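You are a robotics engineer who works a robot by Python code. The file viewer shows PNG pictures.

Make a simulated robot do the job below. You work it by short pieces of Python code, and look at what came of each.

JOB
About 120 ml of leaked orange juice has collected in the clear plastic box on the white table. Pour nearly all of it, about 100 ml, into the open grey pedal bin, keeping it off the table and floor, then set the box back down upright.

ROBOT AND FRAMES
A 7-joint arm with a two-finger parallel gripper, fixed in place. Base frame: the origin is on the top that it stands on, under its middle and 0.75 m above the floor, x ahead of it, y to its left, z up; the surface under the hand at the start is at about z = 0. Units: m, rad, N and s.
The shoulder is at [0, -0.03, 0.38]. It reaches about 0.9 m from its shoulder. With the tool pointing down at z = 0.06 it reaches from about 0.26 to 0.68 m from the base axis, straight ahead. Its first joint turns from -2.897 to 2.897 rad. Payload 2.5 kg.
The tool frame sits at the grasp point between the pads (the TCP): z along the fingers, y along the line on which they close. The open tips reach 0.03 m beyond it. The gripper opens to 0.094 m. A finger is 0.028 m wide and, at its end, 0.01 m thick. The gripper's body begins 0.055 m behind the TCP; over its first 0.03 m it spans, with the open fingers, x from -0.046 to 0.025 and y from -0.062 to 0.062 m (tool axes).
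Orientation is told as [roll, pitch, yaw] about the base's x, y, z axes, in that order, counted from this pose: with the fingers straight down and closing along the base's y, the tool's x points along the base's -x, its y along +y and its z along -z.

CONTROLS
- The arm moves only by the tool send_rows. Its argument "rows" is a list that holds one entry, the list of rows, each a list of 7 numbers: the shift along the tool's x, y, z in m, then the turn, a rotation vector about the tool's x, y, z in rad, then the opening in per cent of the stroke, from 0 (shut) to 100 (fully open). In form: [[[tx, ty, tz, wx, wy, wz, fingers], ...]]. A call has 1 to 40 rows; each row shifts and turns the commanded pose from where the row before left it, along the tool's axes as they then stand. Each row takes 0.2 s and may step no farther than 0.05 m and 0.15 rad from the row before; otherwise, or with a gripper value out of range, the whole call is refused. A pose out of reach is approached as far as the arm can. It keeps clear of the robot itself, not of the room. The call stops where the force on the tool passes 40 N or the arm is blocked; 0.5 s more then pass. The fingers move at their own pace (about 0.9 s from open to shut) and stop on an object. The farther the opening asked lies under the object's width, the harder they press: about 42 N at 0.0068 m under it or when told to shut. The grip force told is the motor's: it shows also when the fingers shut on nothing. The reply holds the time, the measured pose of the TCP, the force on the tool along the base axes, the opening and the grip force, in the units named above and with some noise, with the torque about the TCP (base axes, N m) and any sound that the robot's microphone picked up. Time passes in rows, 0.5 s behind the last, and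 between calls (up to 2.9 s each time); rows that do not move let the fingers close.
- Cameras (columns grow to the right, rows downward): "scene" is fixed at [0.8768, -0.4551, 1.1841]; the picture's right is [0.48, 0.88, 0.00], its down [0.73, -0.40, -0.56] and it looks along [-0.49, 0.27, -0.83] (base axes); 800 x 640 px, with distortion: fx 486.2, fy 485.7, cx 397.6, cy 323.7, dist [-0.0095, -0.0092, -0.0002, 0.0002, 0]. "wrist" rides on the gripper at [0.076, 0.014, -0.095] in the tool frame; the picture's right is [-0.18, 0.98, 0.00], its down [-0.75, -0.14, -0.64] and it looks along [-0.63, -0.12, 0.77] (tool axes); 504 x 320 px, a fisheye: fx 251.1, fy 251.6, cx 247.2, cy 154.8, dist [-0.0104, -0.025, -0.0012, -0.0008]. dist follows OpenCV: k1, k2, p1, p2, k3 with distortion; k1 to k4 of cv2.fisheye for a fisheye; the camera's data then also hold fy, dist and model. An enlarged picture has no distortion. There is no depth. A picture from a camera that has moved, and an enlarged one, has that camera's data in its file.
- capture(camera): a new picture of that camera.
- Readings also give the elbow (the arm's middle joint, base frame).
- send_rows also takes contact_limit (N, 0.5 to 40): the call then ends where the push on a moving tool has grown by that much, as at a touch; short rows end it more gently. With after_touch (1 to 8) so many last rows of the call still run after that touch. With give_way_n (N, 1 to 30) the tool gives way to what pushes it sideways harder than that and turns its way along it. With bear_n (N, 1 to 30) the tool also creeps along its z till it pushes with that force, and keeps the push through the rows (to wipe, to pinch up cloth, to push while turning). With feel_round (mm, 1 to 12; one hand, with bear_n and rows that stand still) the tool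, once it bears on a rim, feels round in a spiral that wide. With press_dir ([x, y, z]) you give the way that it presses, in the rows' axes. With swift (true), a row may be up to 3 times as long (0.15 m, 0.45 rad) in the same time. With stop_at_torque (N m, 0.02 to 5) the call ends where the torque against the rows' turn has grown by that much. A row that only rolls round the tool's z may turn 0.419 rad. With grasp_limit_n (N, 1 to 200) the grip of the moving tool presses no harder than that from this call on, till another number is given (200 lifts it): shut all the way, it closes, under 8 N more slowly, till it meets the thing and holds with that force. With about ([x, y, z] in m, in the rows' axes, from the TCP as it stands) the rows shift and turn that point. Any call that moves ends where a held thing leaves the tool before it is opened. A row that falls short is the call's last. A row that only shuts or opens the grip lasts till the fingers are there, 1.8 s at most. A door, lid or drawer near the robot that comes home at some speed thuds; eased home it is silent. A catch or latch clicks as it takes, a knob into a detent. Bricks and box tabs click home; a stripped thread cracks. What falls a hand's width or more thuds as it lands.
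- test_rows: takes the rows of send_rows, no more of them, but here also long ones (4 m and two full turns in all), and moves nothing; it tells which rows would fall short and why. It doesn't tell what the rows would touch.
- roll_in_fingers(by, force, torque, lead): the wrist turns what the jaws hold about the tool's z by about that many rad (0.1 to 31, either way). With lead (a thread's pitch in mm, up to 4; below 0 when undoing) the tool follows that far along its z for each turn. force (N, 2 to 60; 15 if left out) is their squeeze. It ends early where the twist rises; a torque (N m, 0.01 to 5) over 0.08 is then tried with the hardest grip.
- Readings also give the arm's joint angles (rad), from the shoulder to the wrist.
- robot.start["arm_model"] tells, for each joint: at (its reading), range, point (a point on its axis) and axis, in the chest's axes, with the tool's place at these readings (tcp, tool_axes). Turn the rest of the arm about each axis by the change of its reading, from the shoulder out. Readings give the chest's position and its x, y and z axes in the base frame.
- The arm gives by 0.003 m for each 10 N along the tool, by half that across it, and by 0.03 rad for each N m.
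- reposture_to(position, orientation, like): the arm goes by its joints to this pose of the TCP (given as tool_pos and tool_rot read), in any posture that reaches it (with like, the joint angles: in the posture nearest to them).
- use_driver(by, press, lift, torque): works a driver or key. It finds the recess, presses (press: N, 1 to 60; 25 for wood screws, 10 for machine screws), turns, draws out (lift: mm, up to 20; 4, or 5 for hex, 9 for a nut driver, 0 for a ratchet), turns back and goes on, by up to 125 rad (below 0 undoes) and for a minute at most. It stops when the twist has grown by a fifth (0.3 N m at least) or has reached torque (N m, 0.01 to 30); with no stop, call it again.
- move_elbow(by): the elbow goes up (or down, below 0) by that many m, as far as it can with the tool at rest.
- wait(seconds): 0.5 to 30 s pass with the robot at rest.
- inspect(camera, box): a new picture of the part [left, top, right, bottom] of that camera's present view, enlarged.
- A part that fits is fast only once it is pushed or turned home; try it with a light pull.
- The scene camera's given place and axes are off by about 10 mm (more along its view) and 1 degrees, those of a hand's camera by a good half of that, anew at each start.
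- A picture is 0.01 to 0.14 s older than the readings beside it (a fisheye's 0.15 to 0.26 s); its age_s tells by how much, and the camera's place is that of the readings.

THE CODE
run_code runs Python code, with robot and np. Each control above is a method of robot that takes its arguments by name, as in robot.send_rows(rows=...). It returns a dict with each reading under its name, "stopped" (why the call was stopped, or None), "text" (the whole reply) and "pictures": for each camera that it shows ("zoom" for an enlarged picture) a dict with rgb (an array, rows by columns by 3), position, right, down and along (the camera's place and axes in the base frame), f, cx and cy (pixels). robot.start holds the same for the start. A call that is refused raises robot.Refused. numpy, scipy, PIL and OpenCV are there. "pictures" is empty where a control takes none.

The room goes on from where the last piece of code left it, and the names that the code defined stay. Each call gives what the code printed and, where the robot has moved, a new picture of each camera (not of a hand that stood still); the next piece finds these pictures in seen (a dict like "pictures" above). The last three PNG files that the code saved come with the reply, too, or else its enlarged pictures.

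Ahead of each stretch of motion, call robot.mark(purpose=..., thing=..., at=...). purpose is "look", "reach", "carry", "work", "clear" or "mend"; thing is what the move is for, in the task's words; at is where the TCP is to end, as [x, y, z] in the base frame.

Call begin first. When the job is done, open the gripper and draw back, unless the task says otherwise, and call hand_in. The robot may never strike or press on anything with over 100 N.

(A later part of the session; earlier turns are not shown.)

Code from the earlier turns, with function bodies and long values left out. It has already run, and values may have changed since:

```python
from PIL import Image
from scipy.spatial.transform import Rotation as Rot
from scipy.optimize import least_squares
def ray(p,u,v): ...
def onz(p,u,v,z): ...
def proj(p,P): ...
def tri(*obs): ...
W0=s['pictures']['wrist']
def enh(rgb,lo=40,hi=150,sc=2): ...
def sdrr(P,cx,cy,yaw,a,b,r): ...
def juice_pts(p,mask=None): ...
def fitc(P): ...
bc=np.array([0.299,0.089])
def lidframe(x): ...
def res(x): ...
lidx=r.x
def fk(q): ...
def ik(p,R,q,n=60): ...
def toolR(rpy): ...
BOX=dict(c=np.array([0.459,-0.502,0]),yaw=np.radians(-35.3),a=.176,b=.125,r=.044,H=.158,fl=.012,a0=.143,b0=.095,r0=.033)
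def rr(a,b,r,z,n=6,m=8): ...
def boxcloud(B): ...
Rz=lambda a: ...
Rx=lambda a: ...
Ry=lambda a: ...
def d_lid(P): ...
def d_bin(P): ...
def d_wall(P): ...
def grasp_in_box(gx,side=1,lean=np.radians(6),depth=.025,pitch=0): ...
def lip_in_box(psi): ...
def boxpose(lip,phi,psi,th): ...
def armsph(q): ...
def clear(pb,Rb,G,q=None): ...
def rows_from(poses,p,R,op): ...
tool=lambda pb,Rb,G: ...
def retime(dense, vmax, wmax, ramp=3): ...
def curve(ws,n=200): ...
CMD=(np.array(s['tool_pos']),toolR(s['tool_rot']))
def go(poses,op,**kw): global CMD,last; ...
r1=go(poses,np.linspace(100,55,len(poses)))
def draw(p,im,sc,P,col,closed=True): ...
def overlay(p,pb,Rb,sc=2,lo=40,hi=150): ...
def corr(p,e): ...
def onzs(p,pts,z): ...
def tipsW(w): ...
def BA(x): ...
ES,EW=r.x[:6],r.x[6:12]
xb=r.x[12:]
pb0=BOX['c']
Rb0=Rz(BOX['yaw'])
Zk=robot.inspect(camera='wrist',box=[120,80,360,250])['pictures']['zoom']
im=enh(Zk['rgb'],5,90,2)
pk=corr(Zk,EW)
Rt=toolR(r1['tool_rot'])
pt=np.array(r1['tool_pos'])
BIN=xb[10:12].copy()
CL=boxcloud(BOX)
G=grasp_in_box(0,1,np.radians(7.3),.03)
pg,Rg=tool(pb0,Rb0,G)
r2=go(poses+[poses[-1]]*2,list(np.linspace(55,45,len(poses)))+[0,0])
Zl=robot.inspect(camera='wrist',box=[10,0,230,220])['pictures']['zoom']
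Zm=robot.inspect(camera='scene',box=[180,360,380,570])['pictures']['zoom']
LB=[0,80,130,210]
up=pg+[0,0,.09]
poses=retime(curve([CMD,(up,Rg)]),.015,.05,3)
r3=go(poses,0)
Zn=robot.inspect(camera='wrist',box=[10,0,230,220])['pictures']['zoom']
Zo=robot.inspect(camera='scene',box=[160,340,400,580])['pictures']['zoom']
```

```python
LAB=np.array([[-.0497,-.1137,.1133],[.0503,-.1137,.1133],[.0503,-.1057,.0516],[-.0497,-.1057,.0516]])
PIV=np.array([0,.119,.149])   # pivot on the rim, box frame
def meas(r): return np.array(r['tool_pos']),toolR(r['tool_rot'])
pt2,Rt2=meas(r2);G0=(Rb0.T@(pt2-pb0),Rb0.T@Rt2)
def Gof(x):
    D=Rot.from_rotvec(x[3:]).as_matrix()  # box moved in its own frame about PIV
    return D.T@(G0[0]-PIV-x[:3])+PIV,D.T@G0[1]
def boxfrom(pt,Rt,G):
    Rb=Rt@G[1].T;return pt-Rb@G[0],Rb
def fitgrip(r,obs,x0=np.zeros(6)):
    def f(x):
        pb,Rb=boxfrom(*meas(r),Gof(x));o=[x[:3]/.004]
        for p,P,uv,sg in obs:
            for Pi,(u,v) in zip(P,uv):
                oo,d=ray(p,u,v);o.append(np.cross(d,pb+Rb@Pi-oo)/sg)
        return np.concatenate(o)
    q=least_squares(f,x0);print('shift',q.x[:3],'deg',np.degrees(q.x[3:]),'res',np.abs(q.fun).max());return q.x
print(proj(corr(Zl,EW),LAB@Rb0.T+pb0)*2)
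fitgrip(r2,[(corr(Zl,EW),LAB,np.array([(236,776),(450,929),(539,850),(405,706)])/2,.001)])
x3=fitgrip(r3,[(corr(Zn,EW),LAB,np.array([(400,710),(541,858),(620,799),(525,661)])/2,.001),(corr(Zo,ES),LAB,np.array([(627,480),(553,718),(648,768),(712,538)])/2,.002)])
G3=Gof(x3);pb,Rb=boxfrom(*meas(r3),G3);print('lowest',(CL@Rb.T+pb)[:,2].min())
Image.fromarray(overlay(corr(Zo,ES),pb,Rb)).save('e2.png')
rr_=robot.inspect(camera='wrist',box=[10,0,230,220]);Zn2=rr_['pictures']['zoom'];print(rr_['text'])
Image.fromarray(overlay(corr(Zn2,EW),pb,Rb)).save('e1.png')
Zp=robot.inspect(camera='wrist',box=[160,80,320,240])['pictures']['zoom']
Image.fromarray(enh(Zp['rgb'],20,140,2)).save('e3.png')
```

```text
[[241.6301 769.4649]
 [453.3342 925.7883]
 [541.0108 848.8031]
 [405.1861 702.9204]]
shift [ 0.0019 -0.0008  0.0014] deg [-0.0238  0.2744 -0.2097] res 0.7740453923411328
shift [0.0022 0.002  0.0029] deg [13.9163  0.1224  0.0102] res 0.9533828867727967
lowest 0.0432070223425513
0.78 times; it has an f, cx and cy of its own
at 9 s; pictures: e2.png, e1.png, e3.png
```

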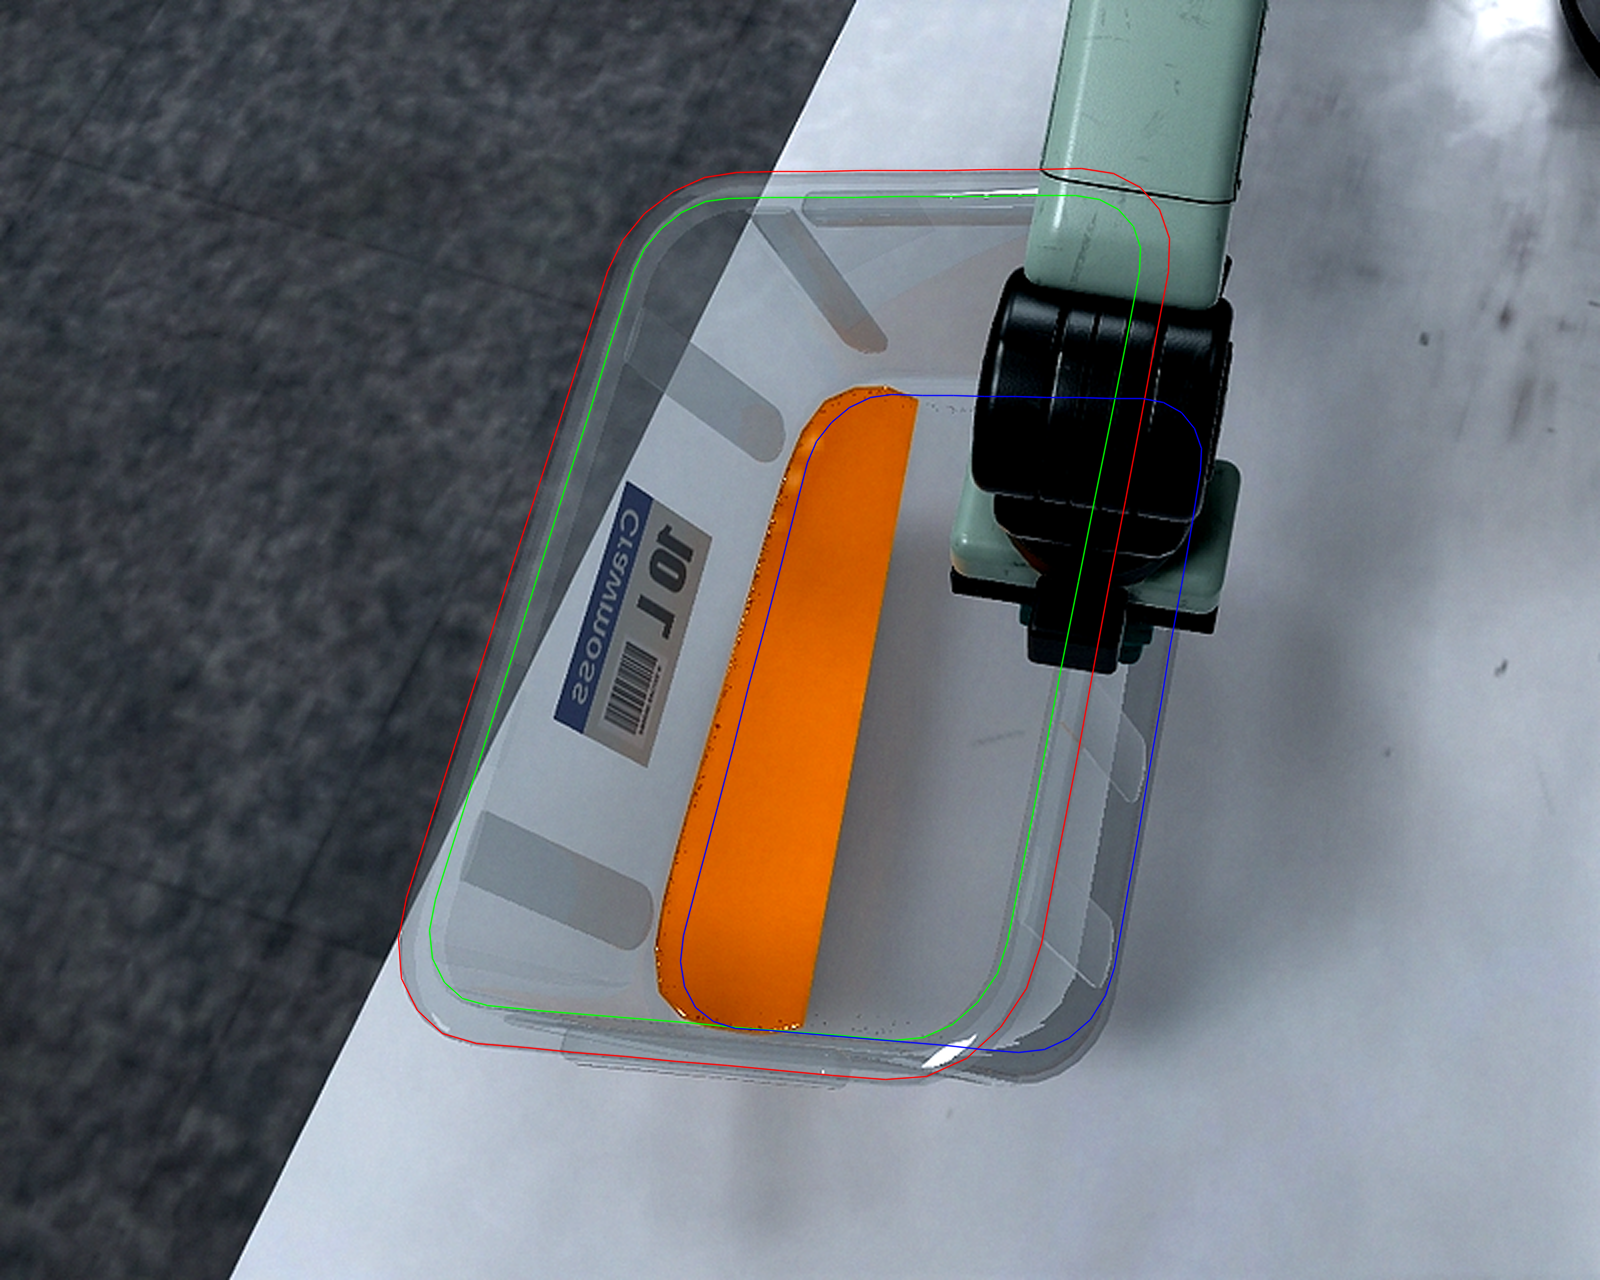

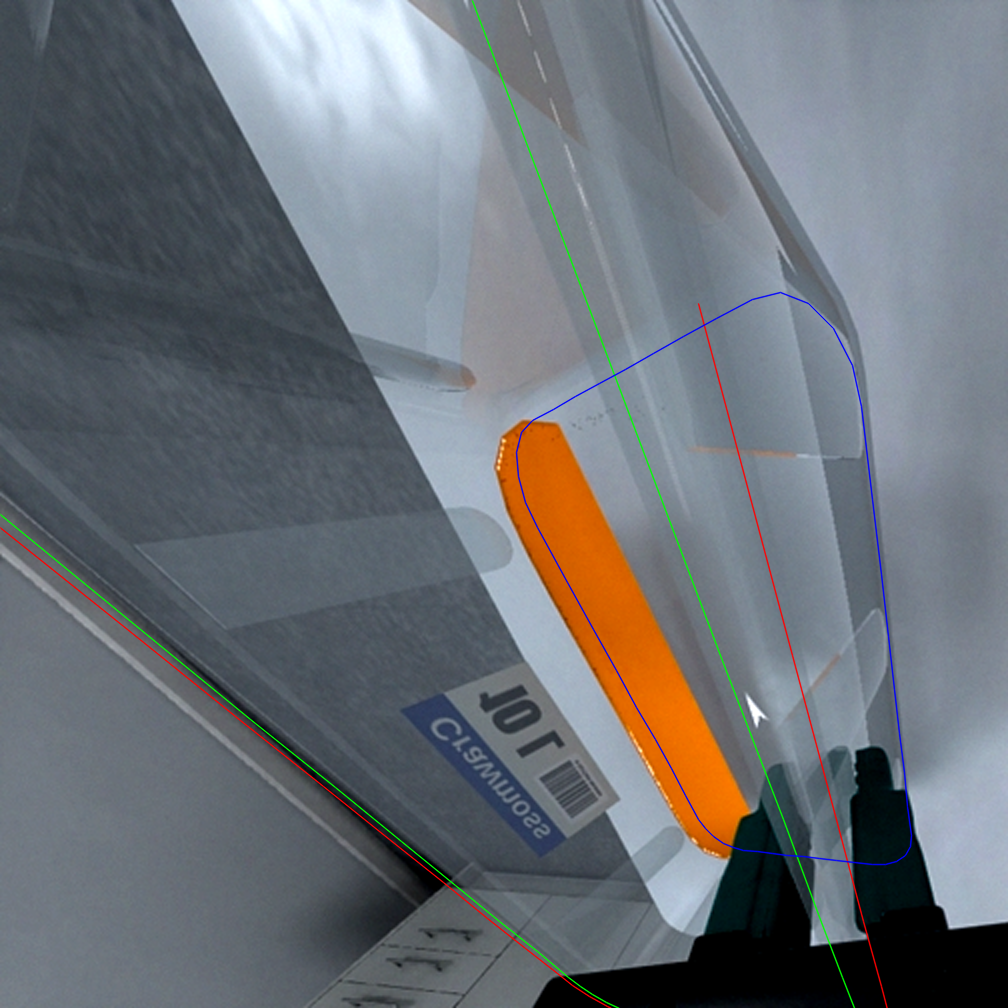

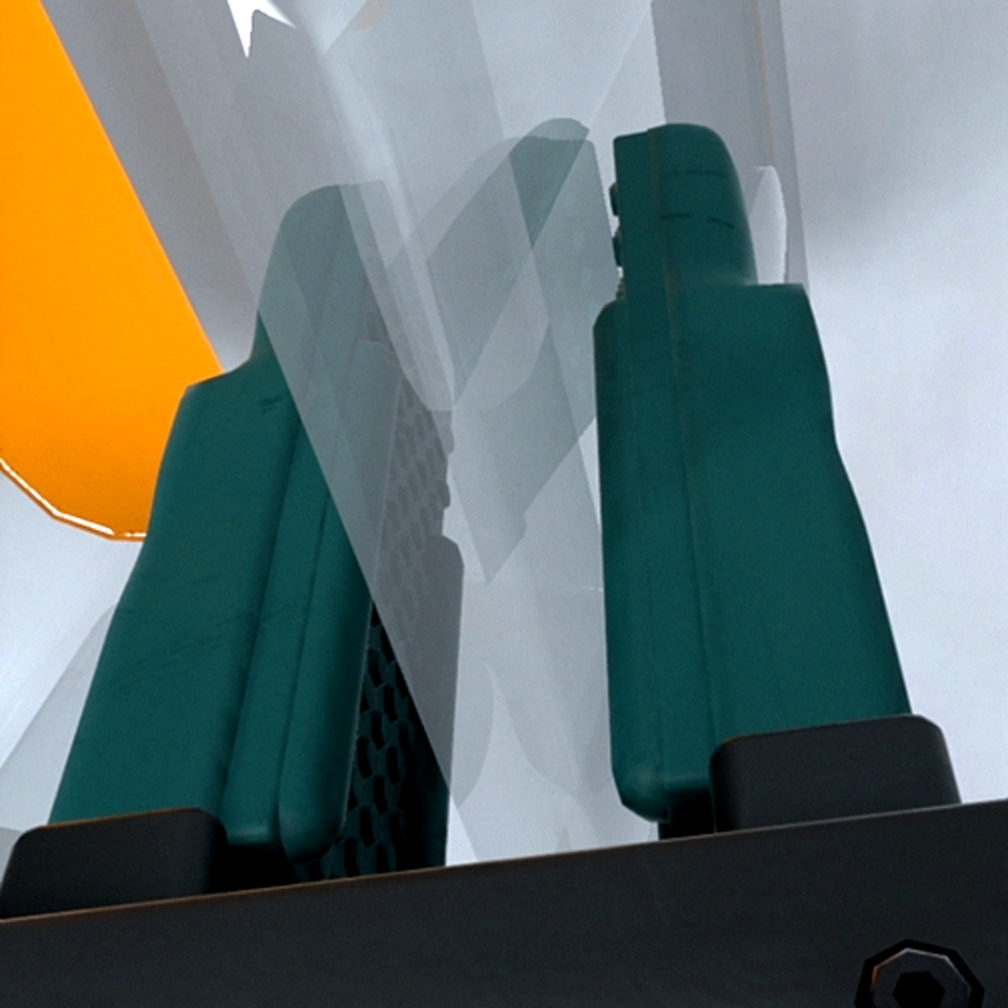

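```python
gx,gy,gz=np.meshgrid(np.arange(-.165,.165,.002),np.arange(-.118,.0,.0015),np.arange(.004,.154,.002),indexing='ij')
V=np.stack([gx.ravel(),gy.ravel(),gz.ravel()],1);rng=np.random.default_rng(0);V=V+(rng.random(V.shape)-.5)*[.002,.0015,.002]
k=(V[:,2]-.005)/.149;ai=.139+(.162-.139)*k;bi=.096+(.1145-.096)*k
V=V[sdrr(V,0,0,0,ai,bi,.034)<0];dv=.002*.0015*.002*1e6
RIMI=rr(.162,.1145,.034,.154,n=20)
def cap(Rb):
    u=Rb[2];return (V@u<(RIMI@u).min()).sum()*dv
for psi in (230,240):
    print(psi,[(th,round(cap(boxpose([0,0,0],0,np.radians(psi),np.radians(th))[1]))) for th in (50,55,60,64,68,70,72,74,75,76,77,78,79,80)])
PSI=np.radians(238);PHI=np.radians(160)
U=np.array([.7071,-.7071]);Vv=np.array([.7071,.7071])
f3=lambda o:{k:round(float(v),3) for k,v in o.items()}
for Gx,nm in((G3,'sag'),(G0,'flat')):
  for th,z in((58,.45),(68,.42),(78,.405),(83,.40)):
    print(nm,th,f3(clear(*boxpose([*(BIN+.02*U-.025*Vv),z],PHI,PSI,np.radians(th)),Gx)[0]))
print('lip now',pb+Rb@lip_in_box(PSI))
ws=[CMD,tool(*boxpose([.285,-.40,.33],np.radians(195),np.radians(248),np.radians(22)),G3),
 tool(*boxpose([.31,-.19,.485],np.radians(172),np.radians(240),np.radians(40)),G3),
 tool(*boxpose([*(BIN+.05*U-.03*Vv),.465],PHI,PSI,np.radians(58)),G3)]
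posesC=retime(curve(ws),.03,.05,4);print(len(posesC))
q=np.array(r3['joint angles'])
for p_,R_ in posesC[1::2]+posesC[-1:]:
    q,e=ik(p_,R_,q);b3=boxfrom(p_,R_,G3);b0=boxfrom(p_,R_,G0)
    o3=clear(*b3,G3,q)[0];o0=clear(*b0,G0,q)[0]
    print(p_,round(np.degrees(np.arccos(b3[1][2,2]))),f3({k:min(o3[k],o0[k]) for k in o3}))
print(q,b0[0]+b0[1]@lip_in_box(PSI))
print(robot.test_rows(rows=[rows_from(posesC,*CMD,0)])['text'])
```

```text
230 [(50, 660), (55, 451), (60, 287), (64, 187), (68, 111), (70, 81), (72, 55), (74, 33), (75, 24), (76, 16), (77, 9), (78, 3), (79, 0), (80, 0)]
240 [(50, 760), (55, 511), (60, 323), (64, 212), (68, 126), (70, 92), (72, 63), (74, 39), (75, 29), (76, 20), (77, 12), (78, 6), (79, 1), (80, 0)]
sag 58 {'bw': 0.069, 'bb': 0.048, 'bl': 0.133, 'gl': 0.193, 'gw': 0.105}
sag 68 {'bw': 0.076, 'bb': 0.041, 'bl': 0.131, 'gl': 0.132, 'gw': 0.124}
sag 78 {'bw': 0.084, 'bb': 0.047, 'bl': 0.13, 'gl': 0.079, 'gw': 0.143}
sag 83 {'bw': 0.09, 'bb': 0.051, 'bl': 0.125, 'gl': 0.055, 'gw': 0.153}
flat 58 {'bw': 0.069, 'bb': 0.048, 'bl': 0.133, 'gl': 0.165, 'gw': 0.119}
flat 68 {'bw': 0.076, 'bb': 0.041, 'bl': 0.131, 'gl': 0.103, 'gw': 0.138}
flat 78 {'bw': 0.084, 'bb': 0.047, 'bl': 0.13, 'gl': 0.05, 'gw': 0.157}
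flat 83 {'bw': 0.09, 'bb': 0.051, 'bl': 0.125, 'gl': 0.029, 'gw': 0.167}
lip now [ 0.2787 -0.4973  0.1923]
29
[ 0.5233 -0.4027  0.2253] 14 {'bw': 0.374, 'bb': 0.275, 'bl': 0.483, 'gl': 0.51, 'gw': 0.322, 'al': 0.095, 'ab': 0.12}
[ 0.5273 -0.4012  0.2594] 15 {'bw': 0.375, 'bb': 0.268, 'bl': 0.47, 'gl': 0.506, 'gw': 0.32, 'al': 0.094, 'ab': 0.12}
[ 0.532  -0.3966  0.3058] 17 {'bw': 0.374, 'bb': 0.256, 'bl': 0.454, 'gl': 0.502, 'gw': 0.315, 'al': 0.092, 'ab': 0.12}
[ 0.5354 -0.3894  0.3539] 19 {'bw': 0.354, 'bb': 0.242, 'bl': 0.439, 'gl': 0.497, 'gw': 0.309, 'al': 0.09, 'ab': 0.12}
[ 0.5365 -0.3794  0.4055] 22 {'bw': 0.335, 'bb': 0.231, 'bl': 0.425, 'gl': 0.491, 'gw': 0.304, 'al': 0.087, 'ab': 0.12}
[ 0.5357 -0.3617  0.4613] 26 {'bw': 0.312, 'bb': 0.225, 'bl': 0.404, 'gl': 0.479, 'gw': 0.295, 'al': 0.083, 'ab': 0.12}
[ 0.5339 -0.3368  0.5146] 29 {'bw': 0.287, 'bb': 0.222, 'bl': 0.376, 'gl': 0.464, 'gw': 0.281, 'al': 0.079, 'ab': 0.12}
[ 0.5312 -0.3056  0.5645] 33 {'bw': 0.258, 'bb': 0.213, 'bl': 0.342, 'gl': 0.444, 'gw': 0.264, 'al': 0.075, 'ab': 0.12}
[ 0.5273 -0.2667  0.6082] 37 {'bw': 0.225, 'bb': 0.192, 'bl': 0.303, 'gl': 0.417, 'gw': 0.242, 'al': 0.071, 'ab': 0.12}
[ 0.5222 -0.2239  0.6339] 41 {'bw': 0.19, 'bb': 0.162, 'bl': 0.263, 'gl': 0.385, 'gw': 0.215, 'al': 0.068, 'ab': 0.12}
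[ 0.5118 -0.1759  0.6502] 46 {'bw': 0.156, 'bb': 0.128, 'bl': 0.224, 'gl': 0.346, 'gw': 0.186, 'al': 0.067, 'ab': 0.12}
[ 0.4969 -0.1222  0.6623] 51 {'bw': 0.123, 'bb': 0.094, 'bl': 0.184, 'gl': 0.301, 'gw': 0.156, 'al': 0.073, 'ab': 0.12}
[ 0.4811 -0.0697  0.6685] 55 {'bw': 0.092, 'bb': 0.067, 'bl': 0.147, 'gl': 0.254, 'gw': 0.127, 'al': 0.078, 'ab': 0.12}
[ 0.4726 -0.0415  0.6695] 58 {'bw': 0.076, 'bb': 0.058, 'bl': 0.127, 'gl': 0.228, 'gw': 0.111, 'al': 0.08, 'ab': 0.12}
[ 0.4715 -0.038   0.6695] 58 {'bw': 0.074, 'bb': 0.057, 'bl': 0.125, 'gl': 0.225, 'gw': 0.11, 'al': 0.08, 'ab': 0.12}
[-0.4475  0.0475 -0.2635  1.3922 -0.5326  1.2213  1.7147] [0.2826 0.0442 0.4952]
every row is in reach
at 9 s; pictures: scene, wrist
```

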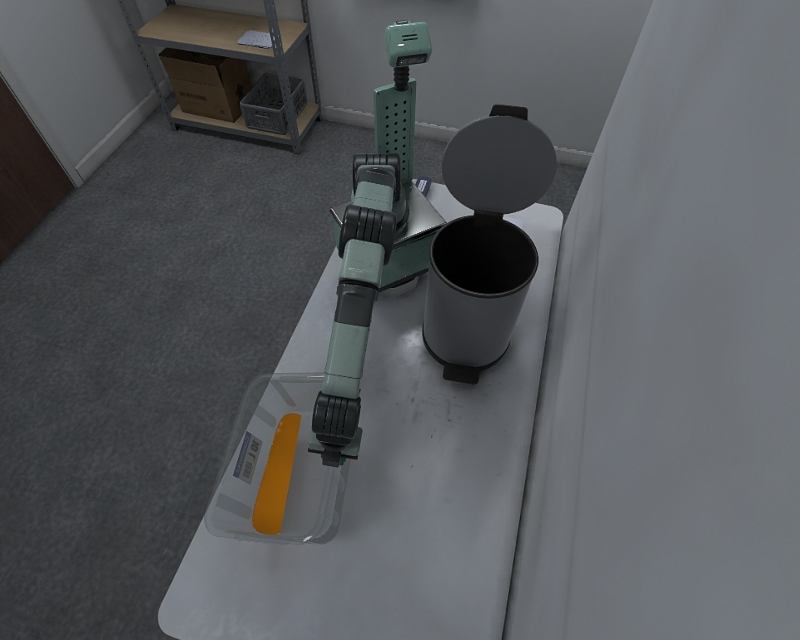

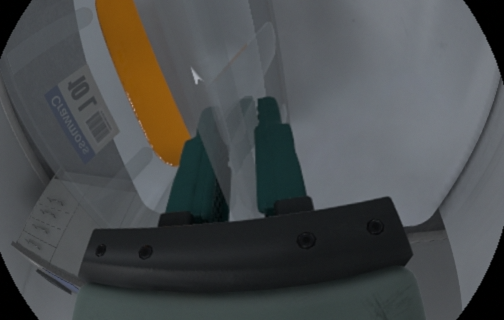

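```python
robot.mark(purpose='carry',thing='clear plastic box',at=list(map(float,posesC[-1][0])))
r4=go(posesC,0)
pb,Rb=boxfrom(*meas(r4),G3)
Zq=robot.inspect(camera='wrist',box=[10,0,230,220])['pictures']['zoom']
Image.fromarray(overlay(corr(Zq,EW),pb,Rb)).save('e1.png')
Zr=robot.inspect(camera='scene',box=[340,90,660,360])['pictures']['zoom']
Image.fromarray(overlay(corr(Zr,ES),pb,Rb,2,0,150)).save('e2.png')
```

```text
time: 15.3
tool_pos: [0.4732, -0.0385, 0.67]
tool_rot: [0.574, -0.469, -1.604]
contact_force: [0.5, -0.3, -7.2]
wrist_torque: [0.15, -0.41, -0.01]
width: 0.0185
gripper_force: 42.2
joint angles: [-0.414, 0.047, -0.232, 1.391, -0.536, 1.22, 1.71]
elbow: [0.053, -0.0143, 0.743]
joints allow a turn about the tool's z of: [1.222, -4.712]
chest position: [-0.0007, 0.0007, 0.3801]
chest axes: [[1.0, 0.0, -0.0001], [0.0, 1.0, 0.0], [0.0001, 0.0, 1.0]]
cmd [ 0.4715 -0.038   0.6695] [ 0.5725 -0.4658 -1.6059]
at 15 s; pictures: scene, wrist, e1.png, e2.png
```

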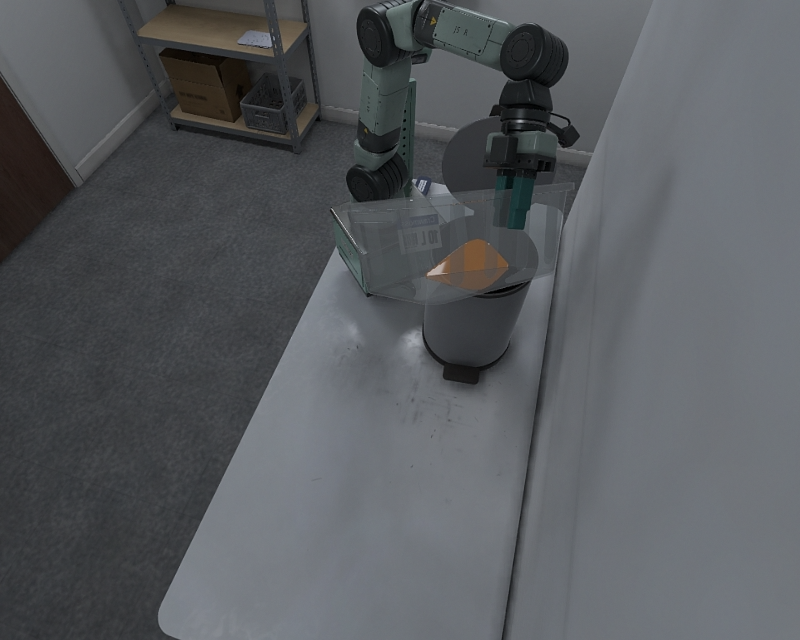

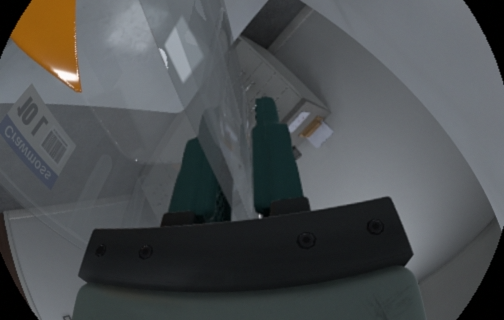

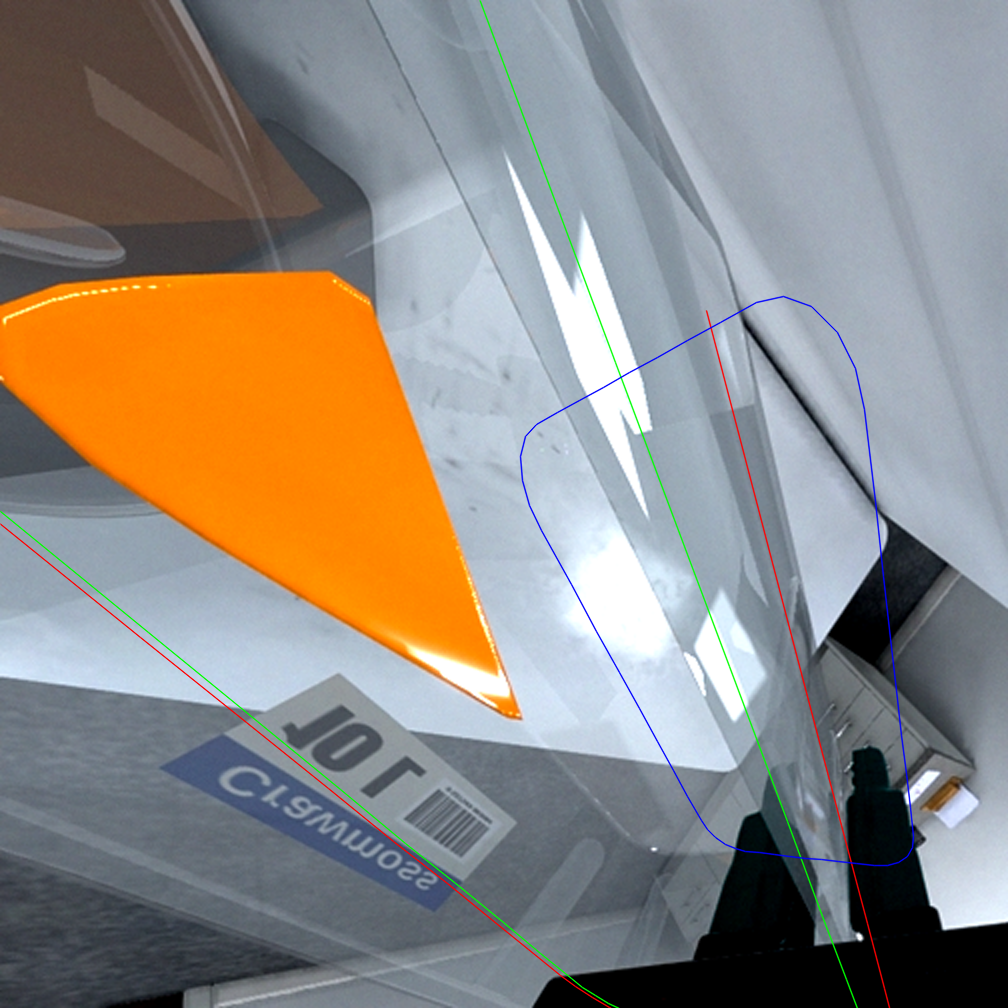

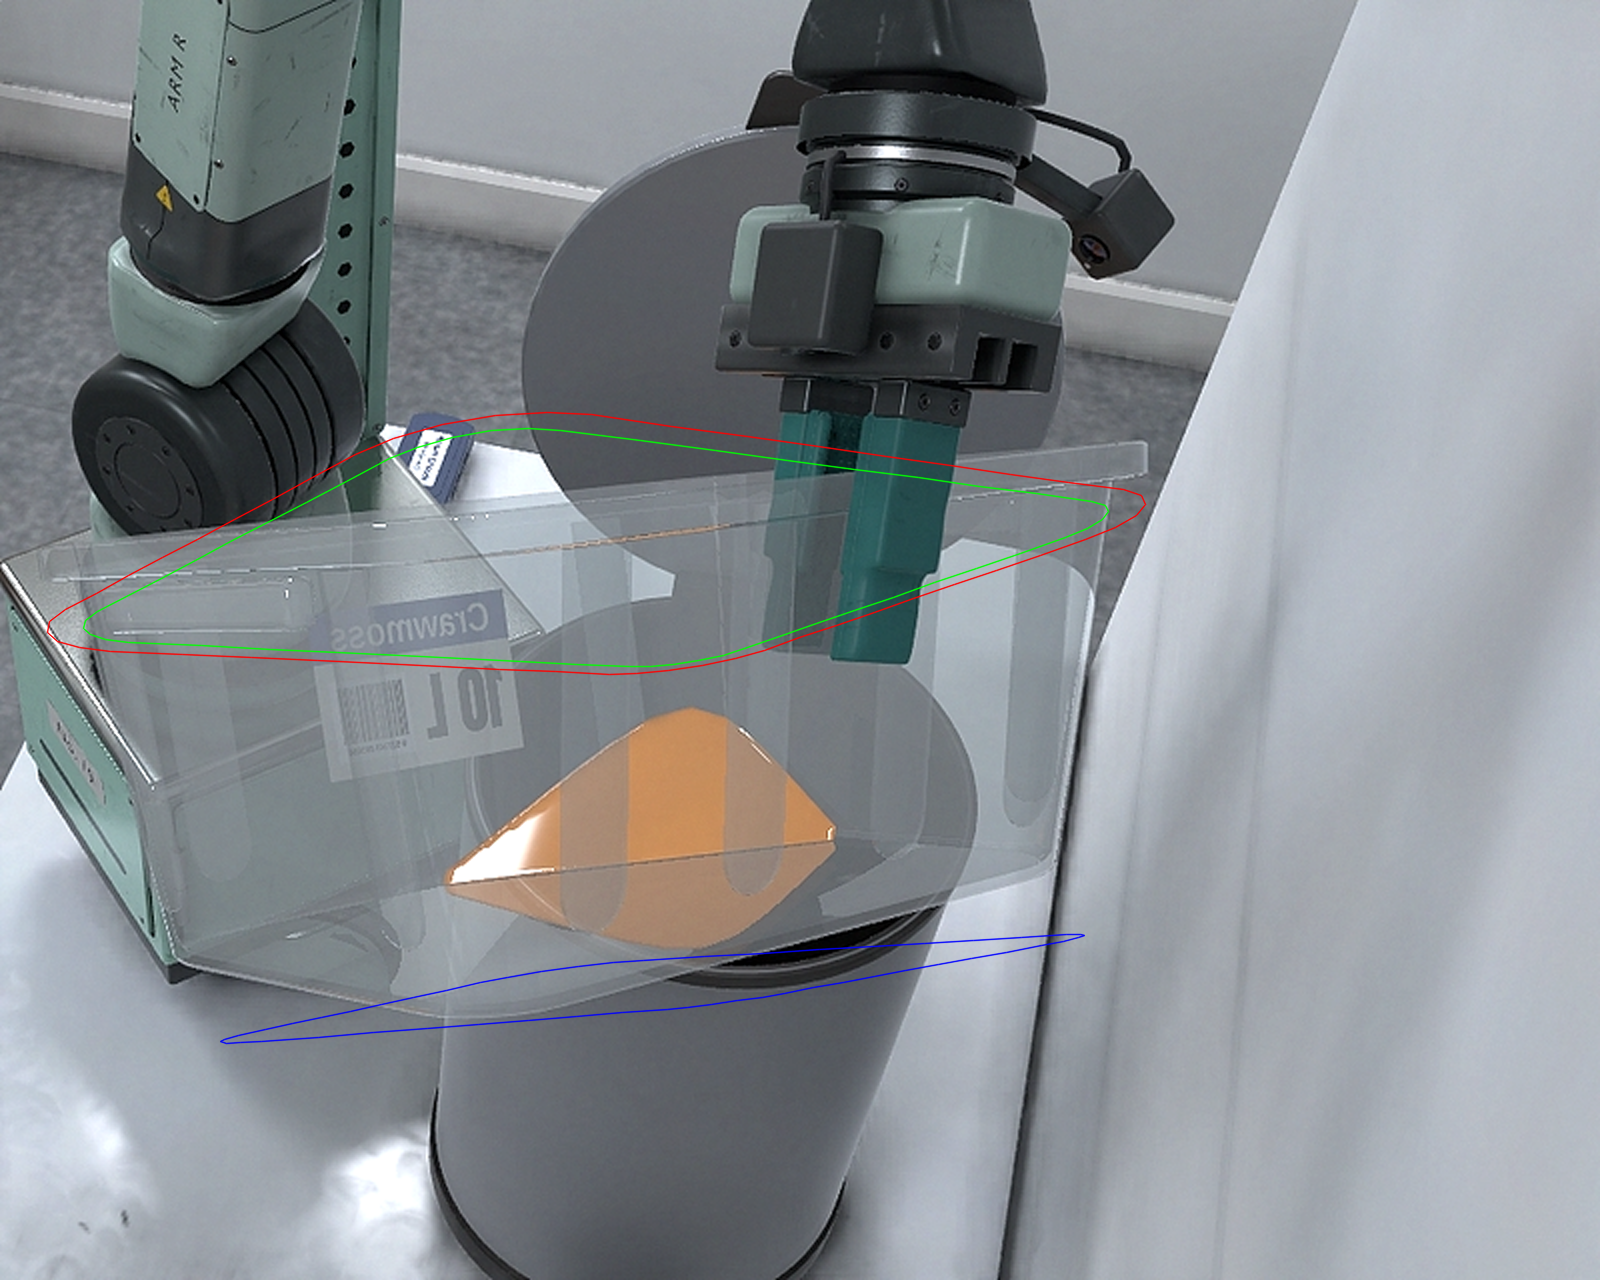

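```python
x4=fitgrip(r4,[(corr(Zq,EW),LAB,np.array([(159,768),(437,913),(518,824),(339,673)])/2,.001),(corr(Zr,ES),LAB[[0,2,3]],np.array([(501,590),(331,782),(524,747)])/2,.002)])
G4=Gof(x4);pb,Rb=boxfrom(*meas(r4),G4)
def state(pb,Rb):
    u=Rb[2];psi=np.arctan2(-u[1],-u[0])%(2*np.pi)
    print('tilt',np.degrees(np.arccos(u[2])).round(2),'psi',np.degrees(psi).round(1),'phi',np.degrees(np.arctan2(Rb[1,2],Rb[0,2])).round(1),'lip',pb+Rb@lip_in_box(psi),'cap',round(cap(Rb)))
state(pb,Rb)
Zq2=robot.inspect(camera='wrist',box=[10,0,230,220])['pictures']['zoom']
Image.fromarray(overlay(corr(Zq2,EW),pb,Rb)).save('e1.png')
Zr2=robot.inspect(camera='scene',box=[340,90,660,360])['pictures']['zoom']
Image.fromarray(overlay(corr(Zr2,ES),pb,Rb,2,0,150)).save('e2.png')
Zs=robot.inspect(camera='wrist',box=[0,0,120,200])['pictures']['zoom']
Image.fromarray(overlay(corr(Zs,EW),pb,Rb,2,0,150)).save('e3.png')
print(meas(r4)[1].T@np.array(r4['wrist_torque']))
```

```text
shift [ 0.0012 -0.0003  0.0009] deg [-1.1675  8.8529 -1.2073] res 1.2550739486210383
tilt 40.83 psi 239.7 phi 159.4 lip [0.2686 0.0535 0.5161] cap 1387
[-0.3566  0.0331  0.2499]
at 15 s; pictures: e1.png, e2.png, e3.png
```

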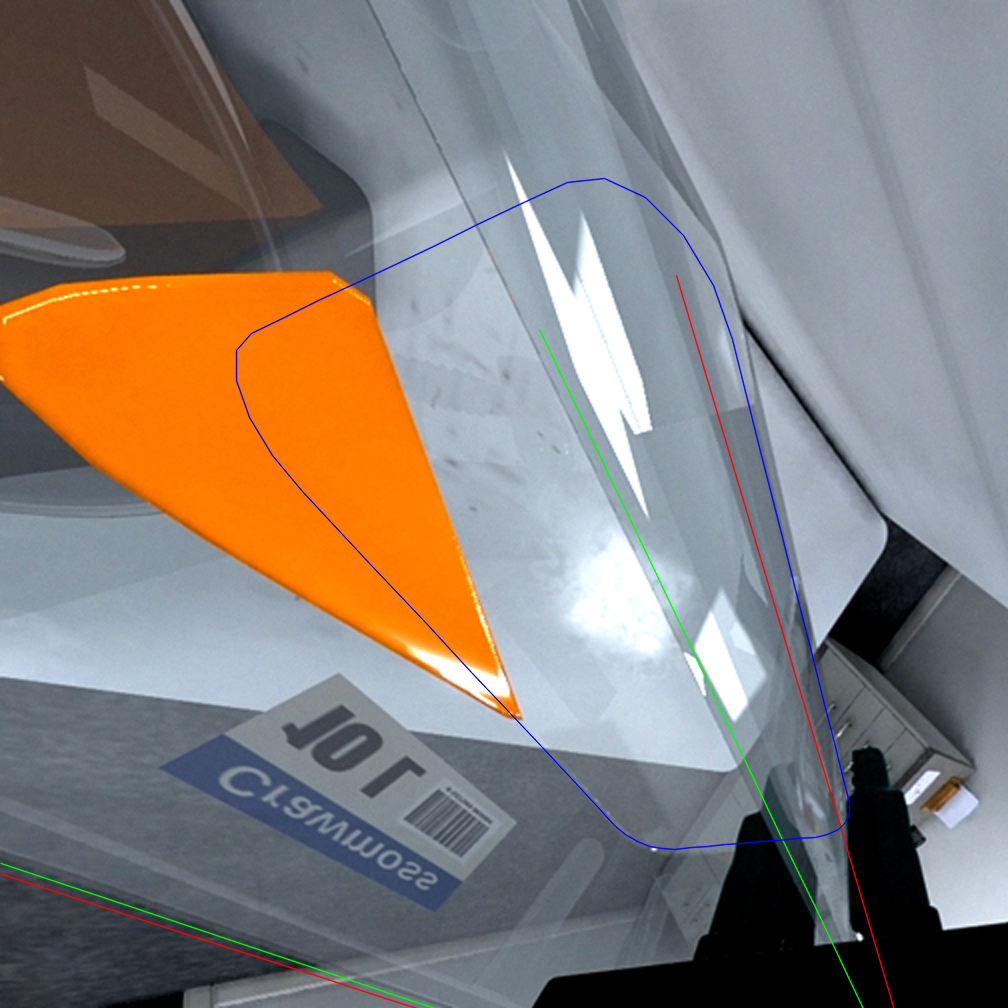

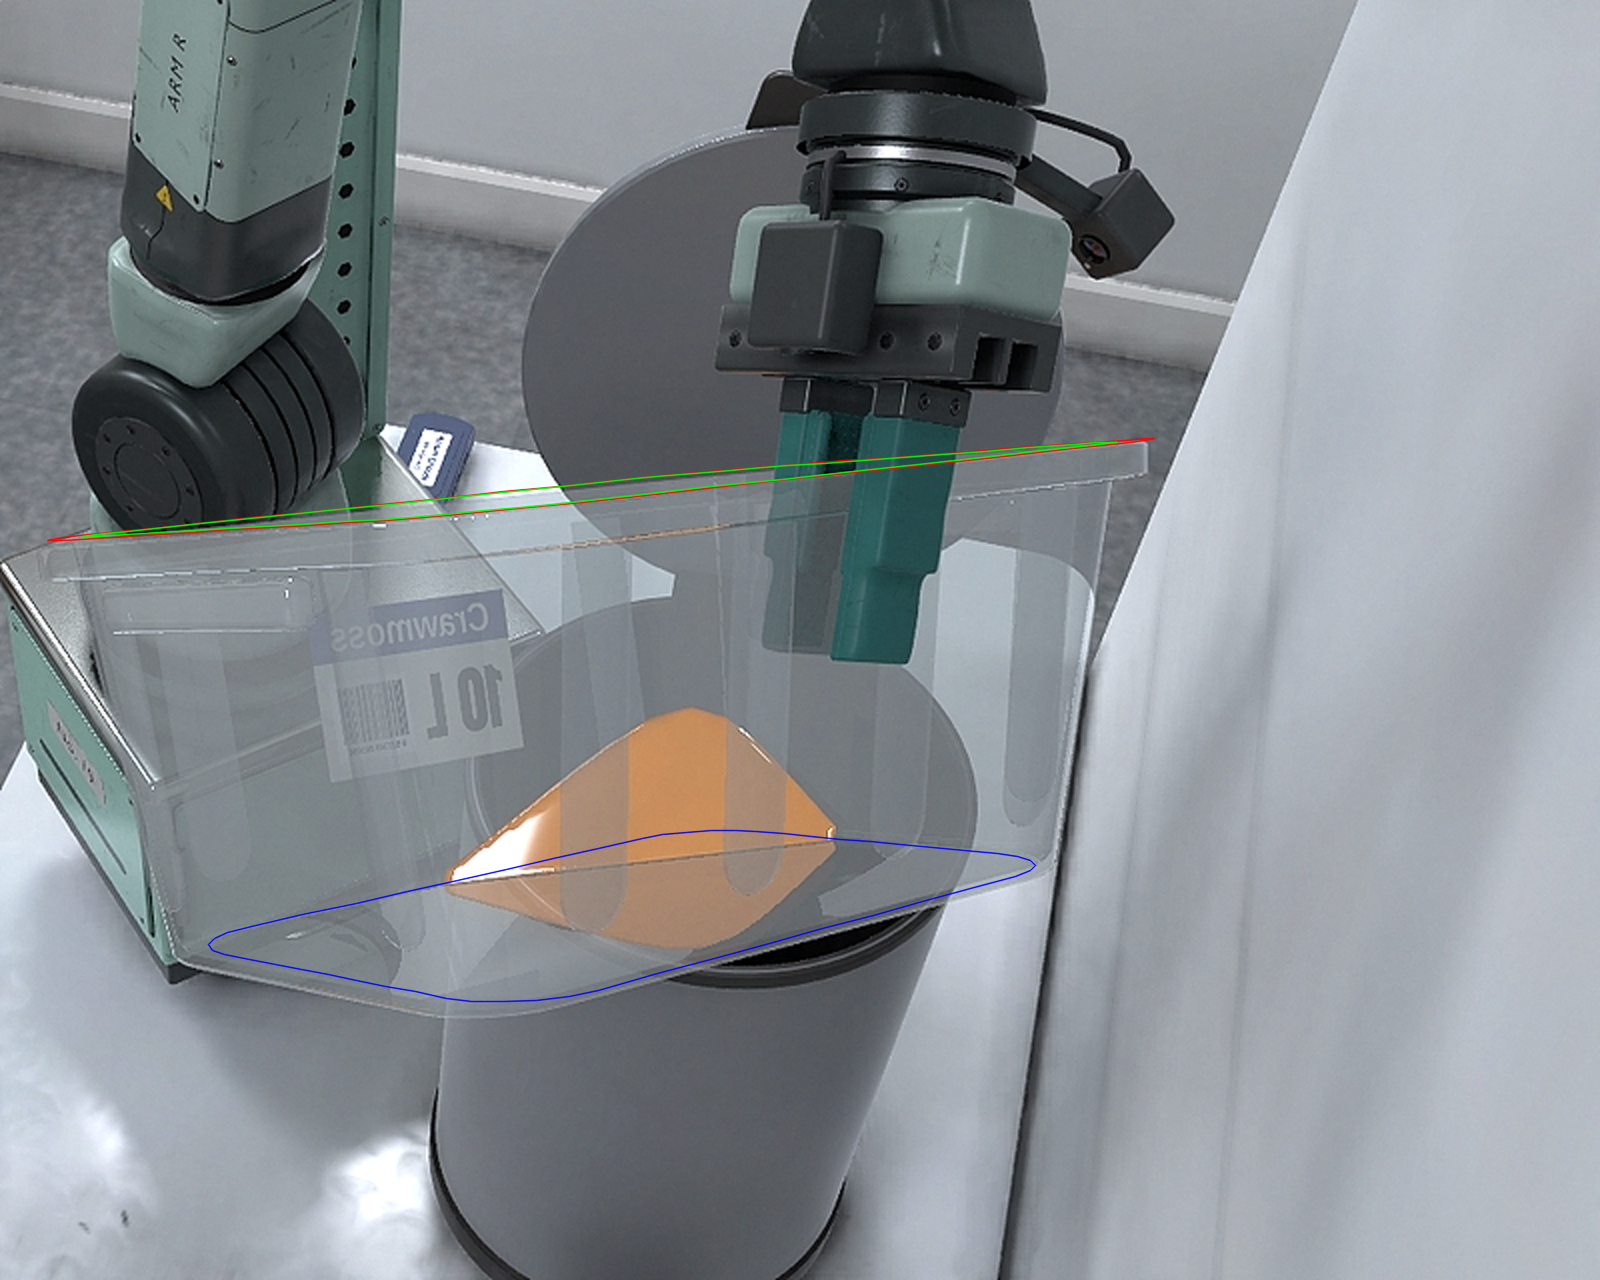

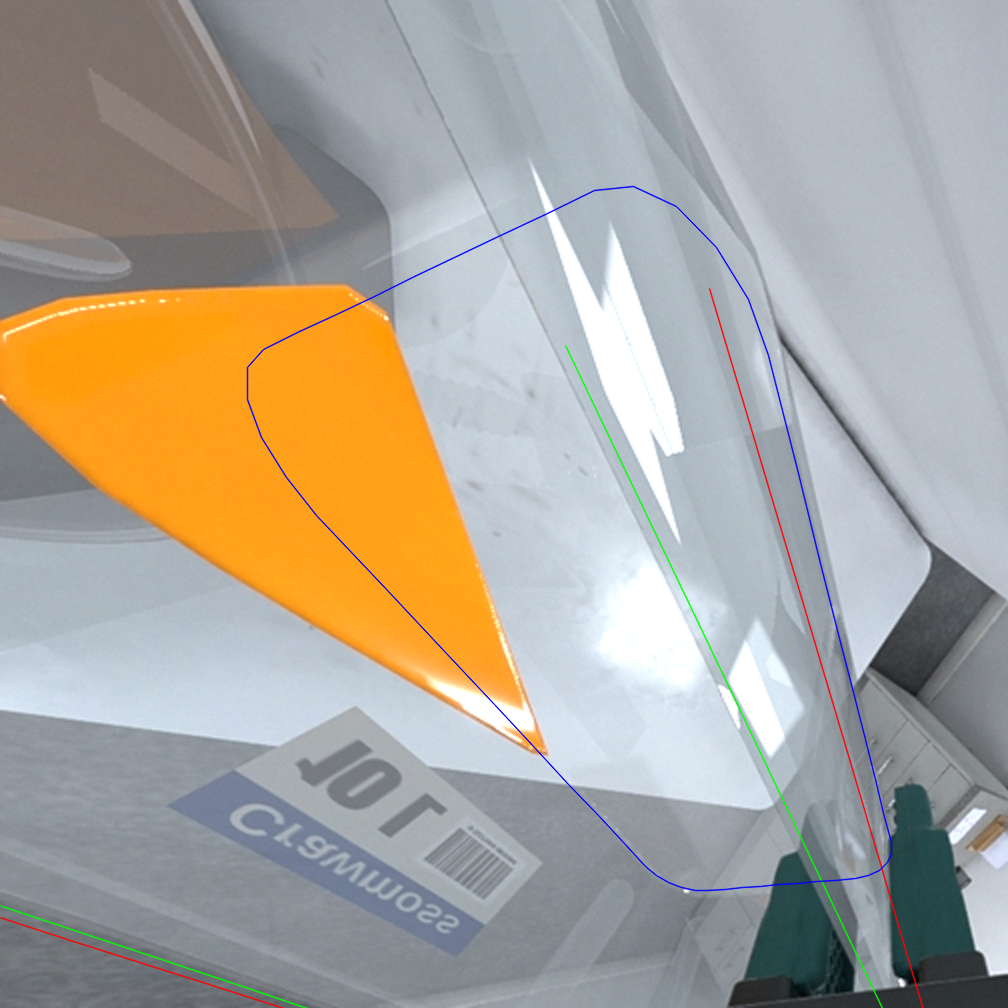

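```python
GS=np.array([[0,0,0,.025],[0,.035,-.085,.04],[0,-.035,-.085,.04],[-.03,0,-.08,.03],[.085,.014,-.105,.028],[0,0,-.135,.042],[0,0,-.205,.06]])
for psi in (250,255,260):
    print(psi,[(th,round(cap(boxpose([0,0,0],0,np.radians(psi),np.radians(th))[1]))) for th in (64,68,70,72,74,75,76,77,78,79,80,81)])
COM=np.array([0,0,.07])
for psi in (250,255):
  for phi in (140,150,160,170):
    for dv_ in (0,-.015):
      q=np.array(r4['joint angles']);m={}
      for th,z in((50,.48),(60,.445),(70,.418),(76,.408),(82,.40)):
        b=boxpose([*(BIN+.025*U+dv_*Vv),z],np.radians(phi),np.radians(psi),np.radians(th))
        q,e=ik(*tool(*b,G4),q);o=clear(*b,G4,q)[0]
        for k in o:m[k]=min(m.get(k,9),o[k])
      M=G4[1].T@np.cross(COM-PIV,-5.6*b[1][2])
      print(psi,phi,dv_,f3(m),q.round(2),round(e,4),M.round(2))
```

```text
250 [(64, 274), (68, 164), (70, 120), (72, 83), (74, 53), (75, 40), (76, 28), (77, 19), (78, 11), (79, 5), (80, 1), (81, 0)]
255 [(64, 343), (68, 205), (70, 150), (72, 104), (74, 67), (75, 51), (76, 37), (77, 25), (78, 16), (79, 8), (80, 3), (81, 0)]
260 [(64, 481), (68, 289), (70, 212), (72, 148), (74, 95), (75, 74), (76, 55), (77, 38), (78, 25), (79, 14), (80, 6), (81, 1)]
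250 140 0 {'bw': 0.111, 'bb': 0.044, 'bl': 0.144, 'gl': 0.012, 'gw': 0.138, 'al': 0.022, 'ab': 0.122} [-0.53 -0.25  0.11  2.09 -1.39  1.46  3.  ] 0.007 [0.35 0.17 0.16]
250 140 -0.015 {'bw': 0.126, 'bb': 0.044, 'bl': 0.143, 'gl': 0.012, 'gw': 0.153, 'al': 0.022, 'ab': 0.122} [-0.5  -0.3   0.12  2.13 -1.38  1.44  3.  ] 0.0 [0.35 0.17 0.16]
250 150 0 {'bw': 0.091, 'bb': 0.044, 'bl': 0.142, 'gl': 0.015, 'gw': 0.12, 'al': 0.025, 'ab': 0.122} [-0.5  -0.31  0.09  2.14 -1.43  1.26  2.97] 0.0 [0.35 0.17 0.16]
250 150 -0.015 {'bw': 0.106, 'bb': 0.044, 'bl': 0.141, 'gl': 0.018, 'gw': 0.135, 'al': 0.028, 'ab': 0.122} [-0.46 -0.36  0.11  2.17 -1.43  1.23  2.95] 0.0 [0.35 0.17 0.16]
250 160 0 {'bw': 0.065, 'bb': 0.044, 'bl': 0.136, 'gl': 0.026, 'gw': 0.103, 'al': 0.036, 'ab': 0.122} [-0.45 -0.36  0.08  2.18 -1.48  1.02  2.93] 0.0 [0.35 0.17 0.16]
250 160 -0.015 {'bw': 0.08, 'bb': 0.044, 'bl': 0.135, 'gl': 0.031, 'gw': 0.118, 'al': 0.041, 'ab': 0.122} [-0.4  -0.41  0.1   2.21 -1.46  0.99  2.91] 0.0 [0.35 0.17 0.16]
250 170 0 {'bw': 0.034, 'bb': 0.044, 'bl': 0.129, 'gl': 0.041, 'gw': 0.09, 'al': 0.051, 'ab': 0.122} [-0.36 -0.41  0.08  2.2  -1.52  0.77  2.9 ] 0.0 [0.35 0.17 0.16]
250 170 -0.015 {'bw': 0.049, 'bb': 0.043, 'bl': 0.128, 'gl': 0.049, 'gw': 0.105, 'al': 0.059, 'ab': 0.122} [-0.3  -0.45  0.1   2.23 -1.5   0.72  2.88] 0.0 [0.35 0.17 0.16]
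255 140 0 {'bw': 0.123, 'bb': 0.043, 'bl': 0.144, 'gl': 0.01, 'gw': 0.157, 'al': 0.02, 'ab': 0.122} [-0.28 -0.32  0.27  2.14 -1.34  1.35  3.  ] 0.0658 [0.35 0.13 0.1 ]
255 140 -0.015 {'bw': 0.138, 'bb': 0.043, 'bl': 0.143, 'gl': 0.013, 'gw': 0.172, 'al': 0.023, 'ab': 0.122} [-0.25 -0.37  0.27  2.18 -1.33  1.32  3.  ] 0.0479 [0.35 0.13 0.1 ]
255 150 0 {'bw': 0.103, 'bb': 0.043, 'bl': 0.142, 'gl': 0.02, 'gw': 0.137, 'al': 0.03, 'ab': 0.122} [-0.36 -0.37  0.16  2.19 -1.4   1.17  3.  ] 0.0279 [0.35 0.13 0.1 ]
255 150 -0.015 {'bw': 0.118, 'bb': 0.043, 'bl': 0.141, 'gl': 0.026, 'gw': 0.152, 'al': 0.036, 'ab': 0.122} [-0.35 -0.41  0.15  2.21 -1.4   1.15  3.  ] 0.0103 [0.35 0.13 0.1 ]
255 160 0 {'bw': 0.076, 'bb': 0.043, 'bl': 0.136, 'gl': 0.036, 'gw': 0.12, 'al': 0.046, 'ab': 0.122} [-0.37 -0.41  0.09  2.22 -1.46  0.95  2.99] 0.0 [0.35 0.13 0.1 ]
255 160 -0.015 {'bw': 0.091, 'bb': 0.043, 'bl': 0.135, 'gl': 0.044, 'gw': 0.135, 'al': 0.054, 'ab': 0.122} [-0.32 -0.46  0.1   2.24 -1.45  0.91  2.97] 0.0 [0.35 0.13 0.1 ]
255 170 0 {'bw': 0.044, 'bb': 0.043, 'bl': 0.129, 'gl': 0.056, 'gw': 0.104, 'al': 0.066, 'ab': 0.122} [-0.27 -0.44  0.08  2.23 -1.5   0.67  2.96] 0.0 [0.35 0.13 0.1 ]
255 170 -0.015 {'bw': 0.059, 'bb': 0.042, 'bl': 0.128, 'gl': 0.064, 'gw': 0.119, 'al': 0.074, 'ab': 0.122} [-0.2  -0.48  0.1   2.26 -1.48  0.62  2.93] 0.0 [0.35 0.13 0.1 ]
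at 15 s; pictures: none, as the robot has not moved
```

```python
PSI=np.radians(254);PHI=np.radians(165);LXY=BIN+.025*U-.015*Vv
def pour_dense(a,b,G,n=60):
    # a,b: (lipx,lipy,lipz,phi,psi,theta)
    a=np.array(a);b=np.array(b)
    return [tool(*boxpose((a+(b-a)*k)[:3],*(a+(b-a)*k)[3:]),G) for k in np.linspace(0,1,n)]
def par(pb,Rb):
    u=Rb[2];psi=np.arctan2(-u[1],-u[0])%(2*np.pi)
    return np.r_[pb+Rb@lip_in_box(psi),np.arctan2(Rb[1,2],Rb[0,2])%(2*np.pi),psi,np.arccos(u[2])]
a=par(*boxfrom(*CMD,G4));b=[*LXY,.43,PHI,PSI,np.radians(66)];c=[*LXY,.405,PHI,PSI,np.radians(83)]
P1=retime(pour_dense(a,b,G4),.015,.035,3);P2=retime(pour_dense(b,c,G4),.03,.05,1)
print(len(P1),[round(clear(*boxfrom(*p,G4),G4)[0]['bb'],3) for p in P1])
t=robot.test_rows(rows=[rows_from(P1+P2,*CMD,0)])['text'];print(t)
if 'every row is in reach' in t:
    robot.mark(purpose='work',thing='pour the orange juice into the pedal bin',at=list(map(float,P1[-1][0])))
    r5=go(P1+[P1[-1]]*4,0)
    pb,Rb=boxfrom(*meas(r5),G4)
    Zt=robot.inspect(camera='wrist',box=[10,0,230,220])['pictures']['zoom']
    Image.fromarray(overlay(corr(Zt,EW),pb,Rb)).save('e1.png')
    Zu=robot.inspect(camera='scene',box=[300,70,620,340])['pictures']['zoom']
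    Image.fromarray(overlay(corr(Zu,ES),pb,Rb,2,0,150)).save('e2.png')
```

```text
17 [np.float64(0.064), np.float64(0.062), np.float64(0.06), np.float64(0.058), np.float64(0.055), np.float64(0.053), np.float64(0.051), np.float64(0.05), np.float64(0.049), np.float64(0.049), np.float64(0.049), np.float64(0.05), np.float64(0.048), np.float64(0.047), np.float64(0.046), np.float64(0.045), np.float64(0.045)]
every row is in reach
time: 20.3
tool_pos: [0.4241, -0.0518, 0.6562]
tool_rot: [1.073, -0.331, -1.856]
contact_force: [-0.2, -0.2, -6.6]
mean force: [-0.08, -0.08, -6.73]
wrist_torque: [0.16, 0.01, -0.02]
width: 0.0184
gripper_force: 41.6
joint angles: [-0.374, -0.267, -0.112, 1.936, -1.03, 0.787, 2.414]
elbow: [-0.0566, -0.056, 0.7433]
joints allow a turn about the tool's z of: [0.524, -5.585]
chest position: [-0.0007, 0.0007, 0.3801]
chest axes: [[1.0, 0.0, -0.0001], [0.0, 1.0, 0.0], [0.0001, 0.0, 1.0]]
cmd [ 0.4234 -0.0503  0.6547] [ 1.076  -0.3316 -1.8588]
at 21 s; pictures: scene, wrist, e1.png, e2.png
```

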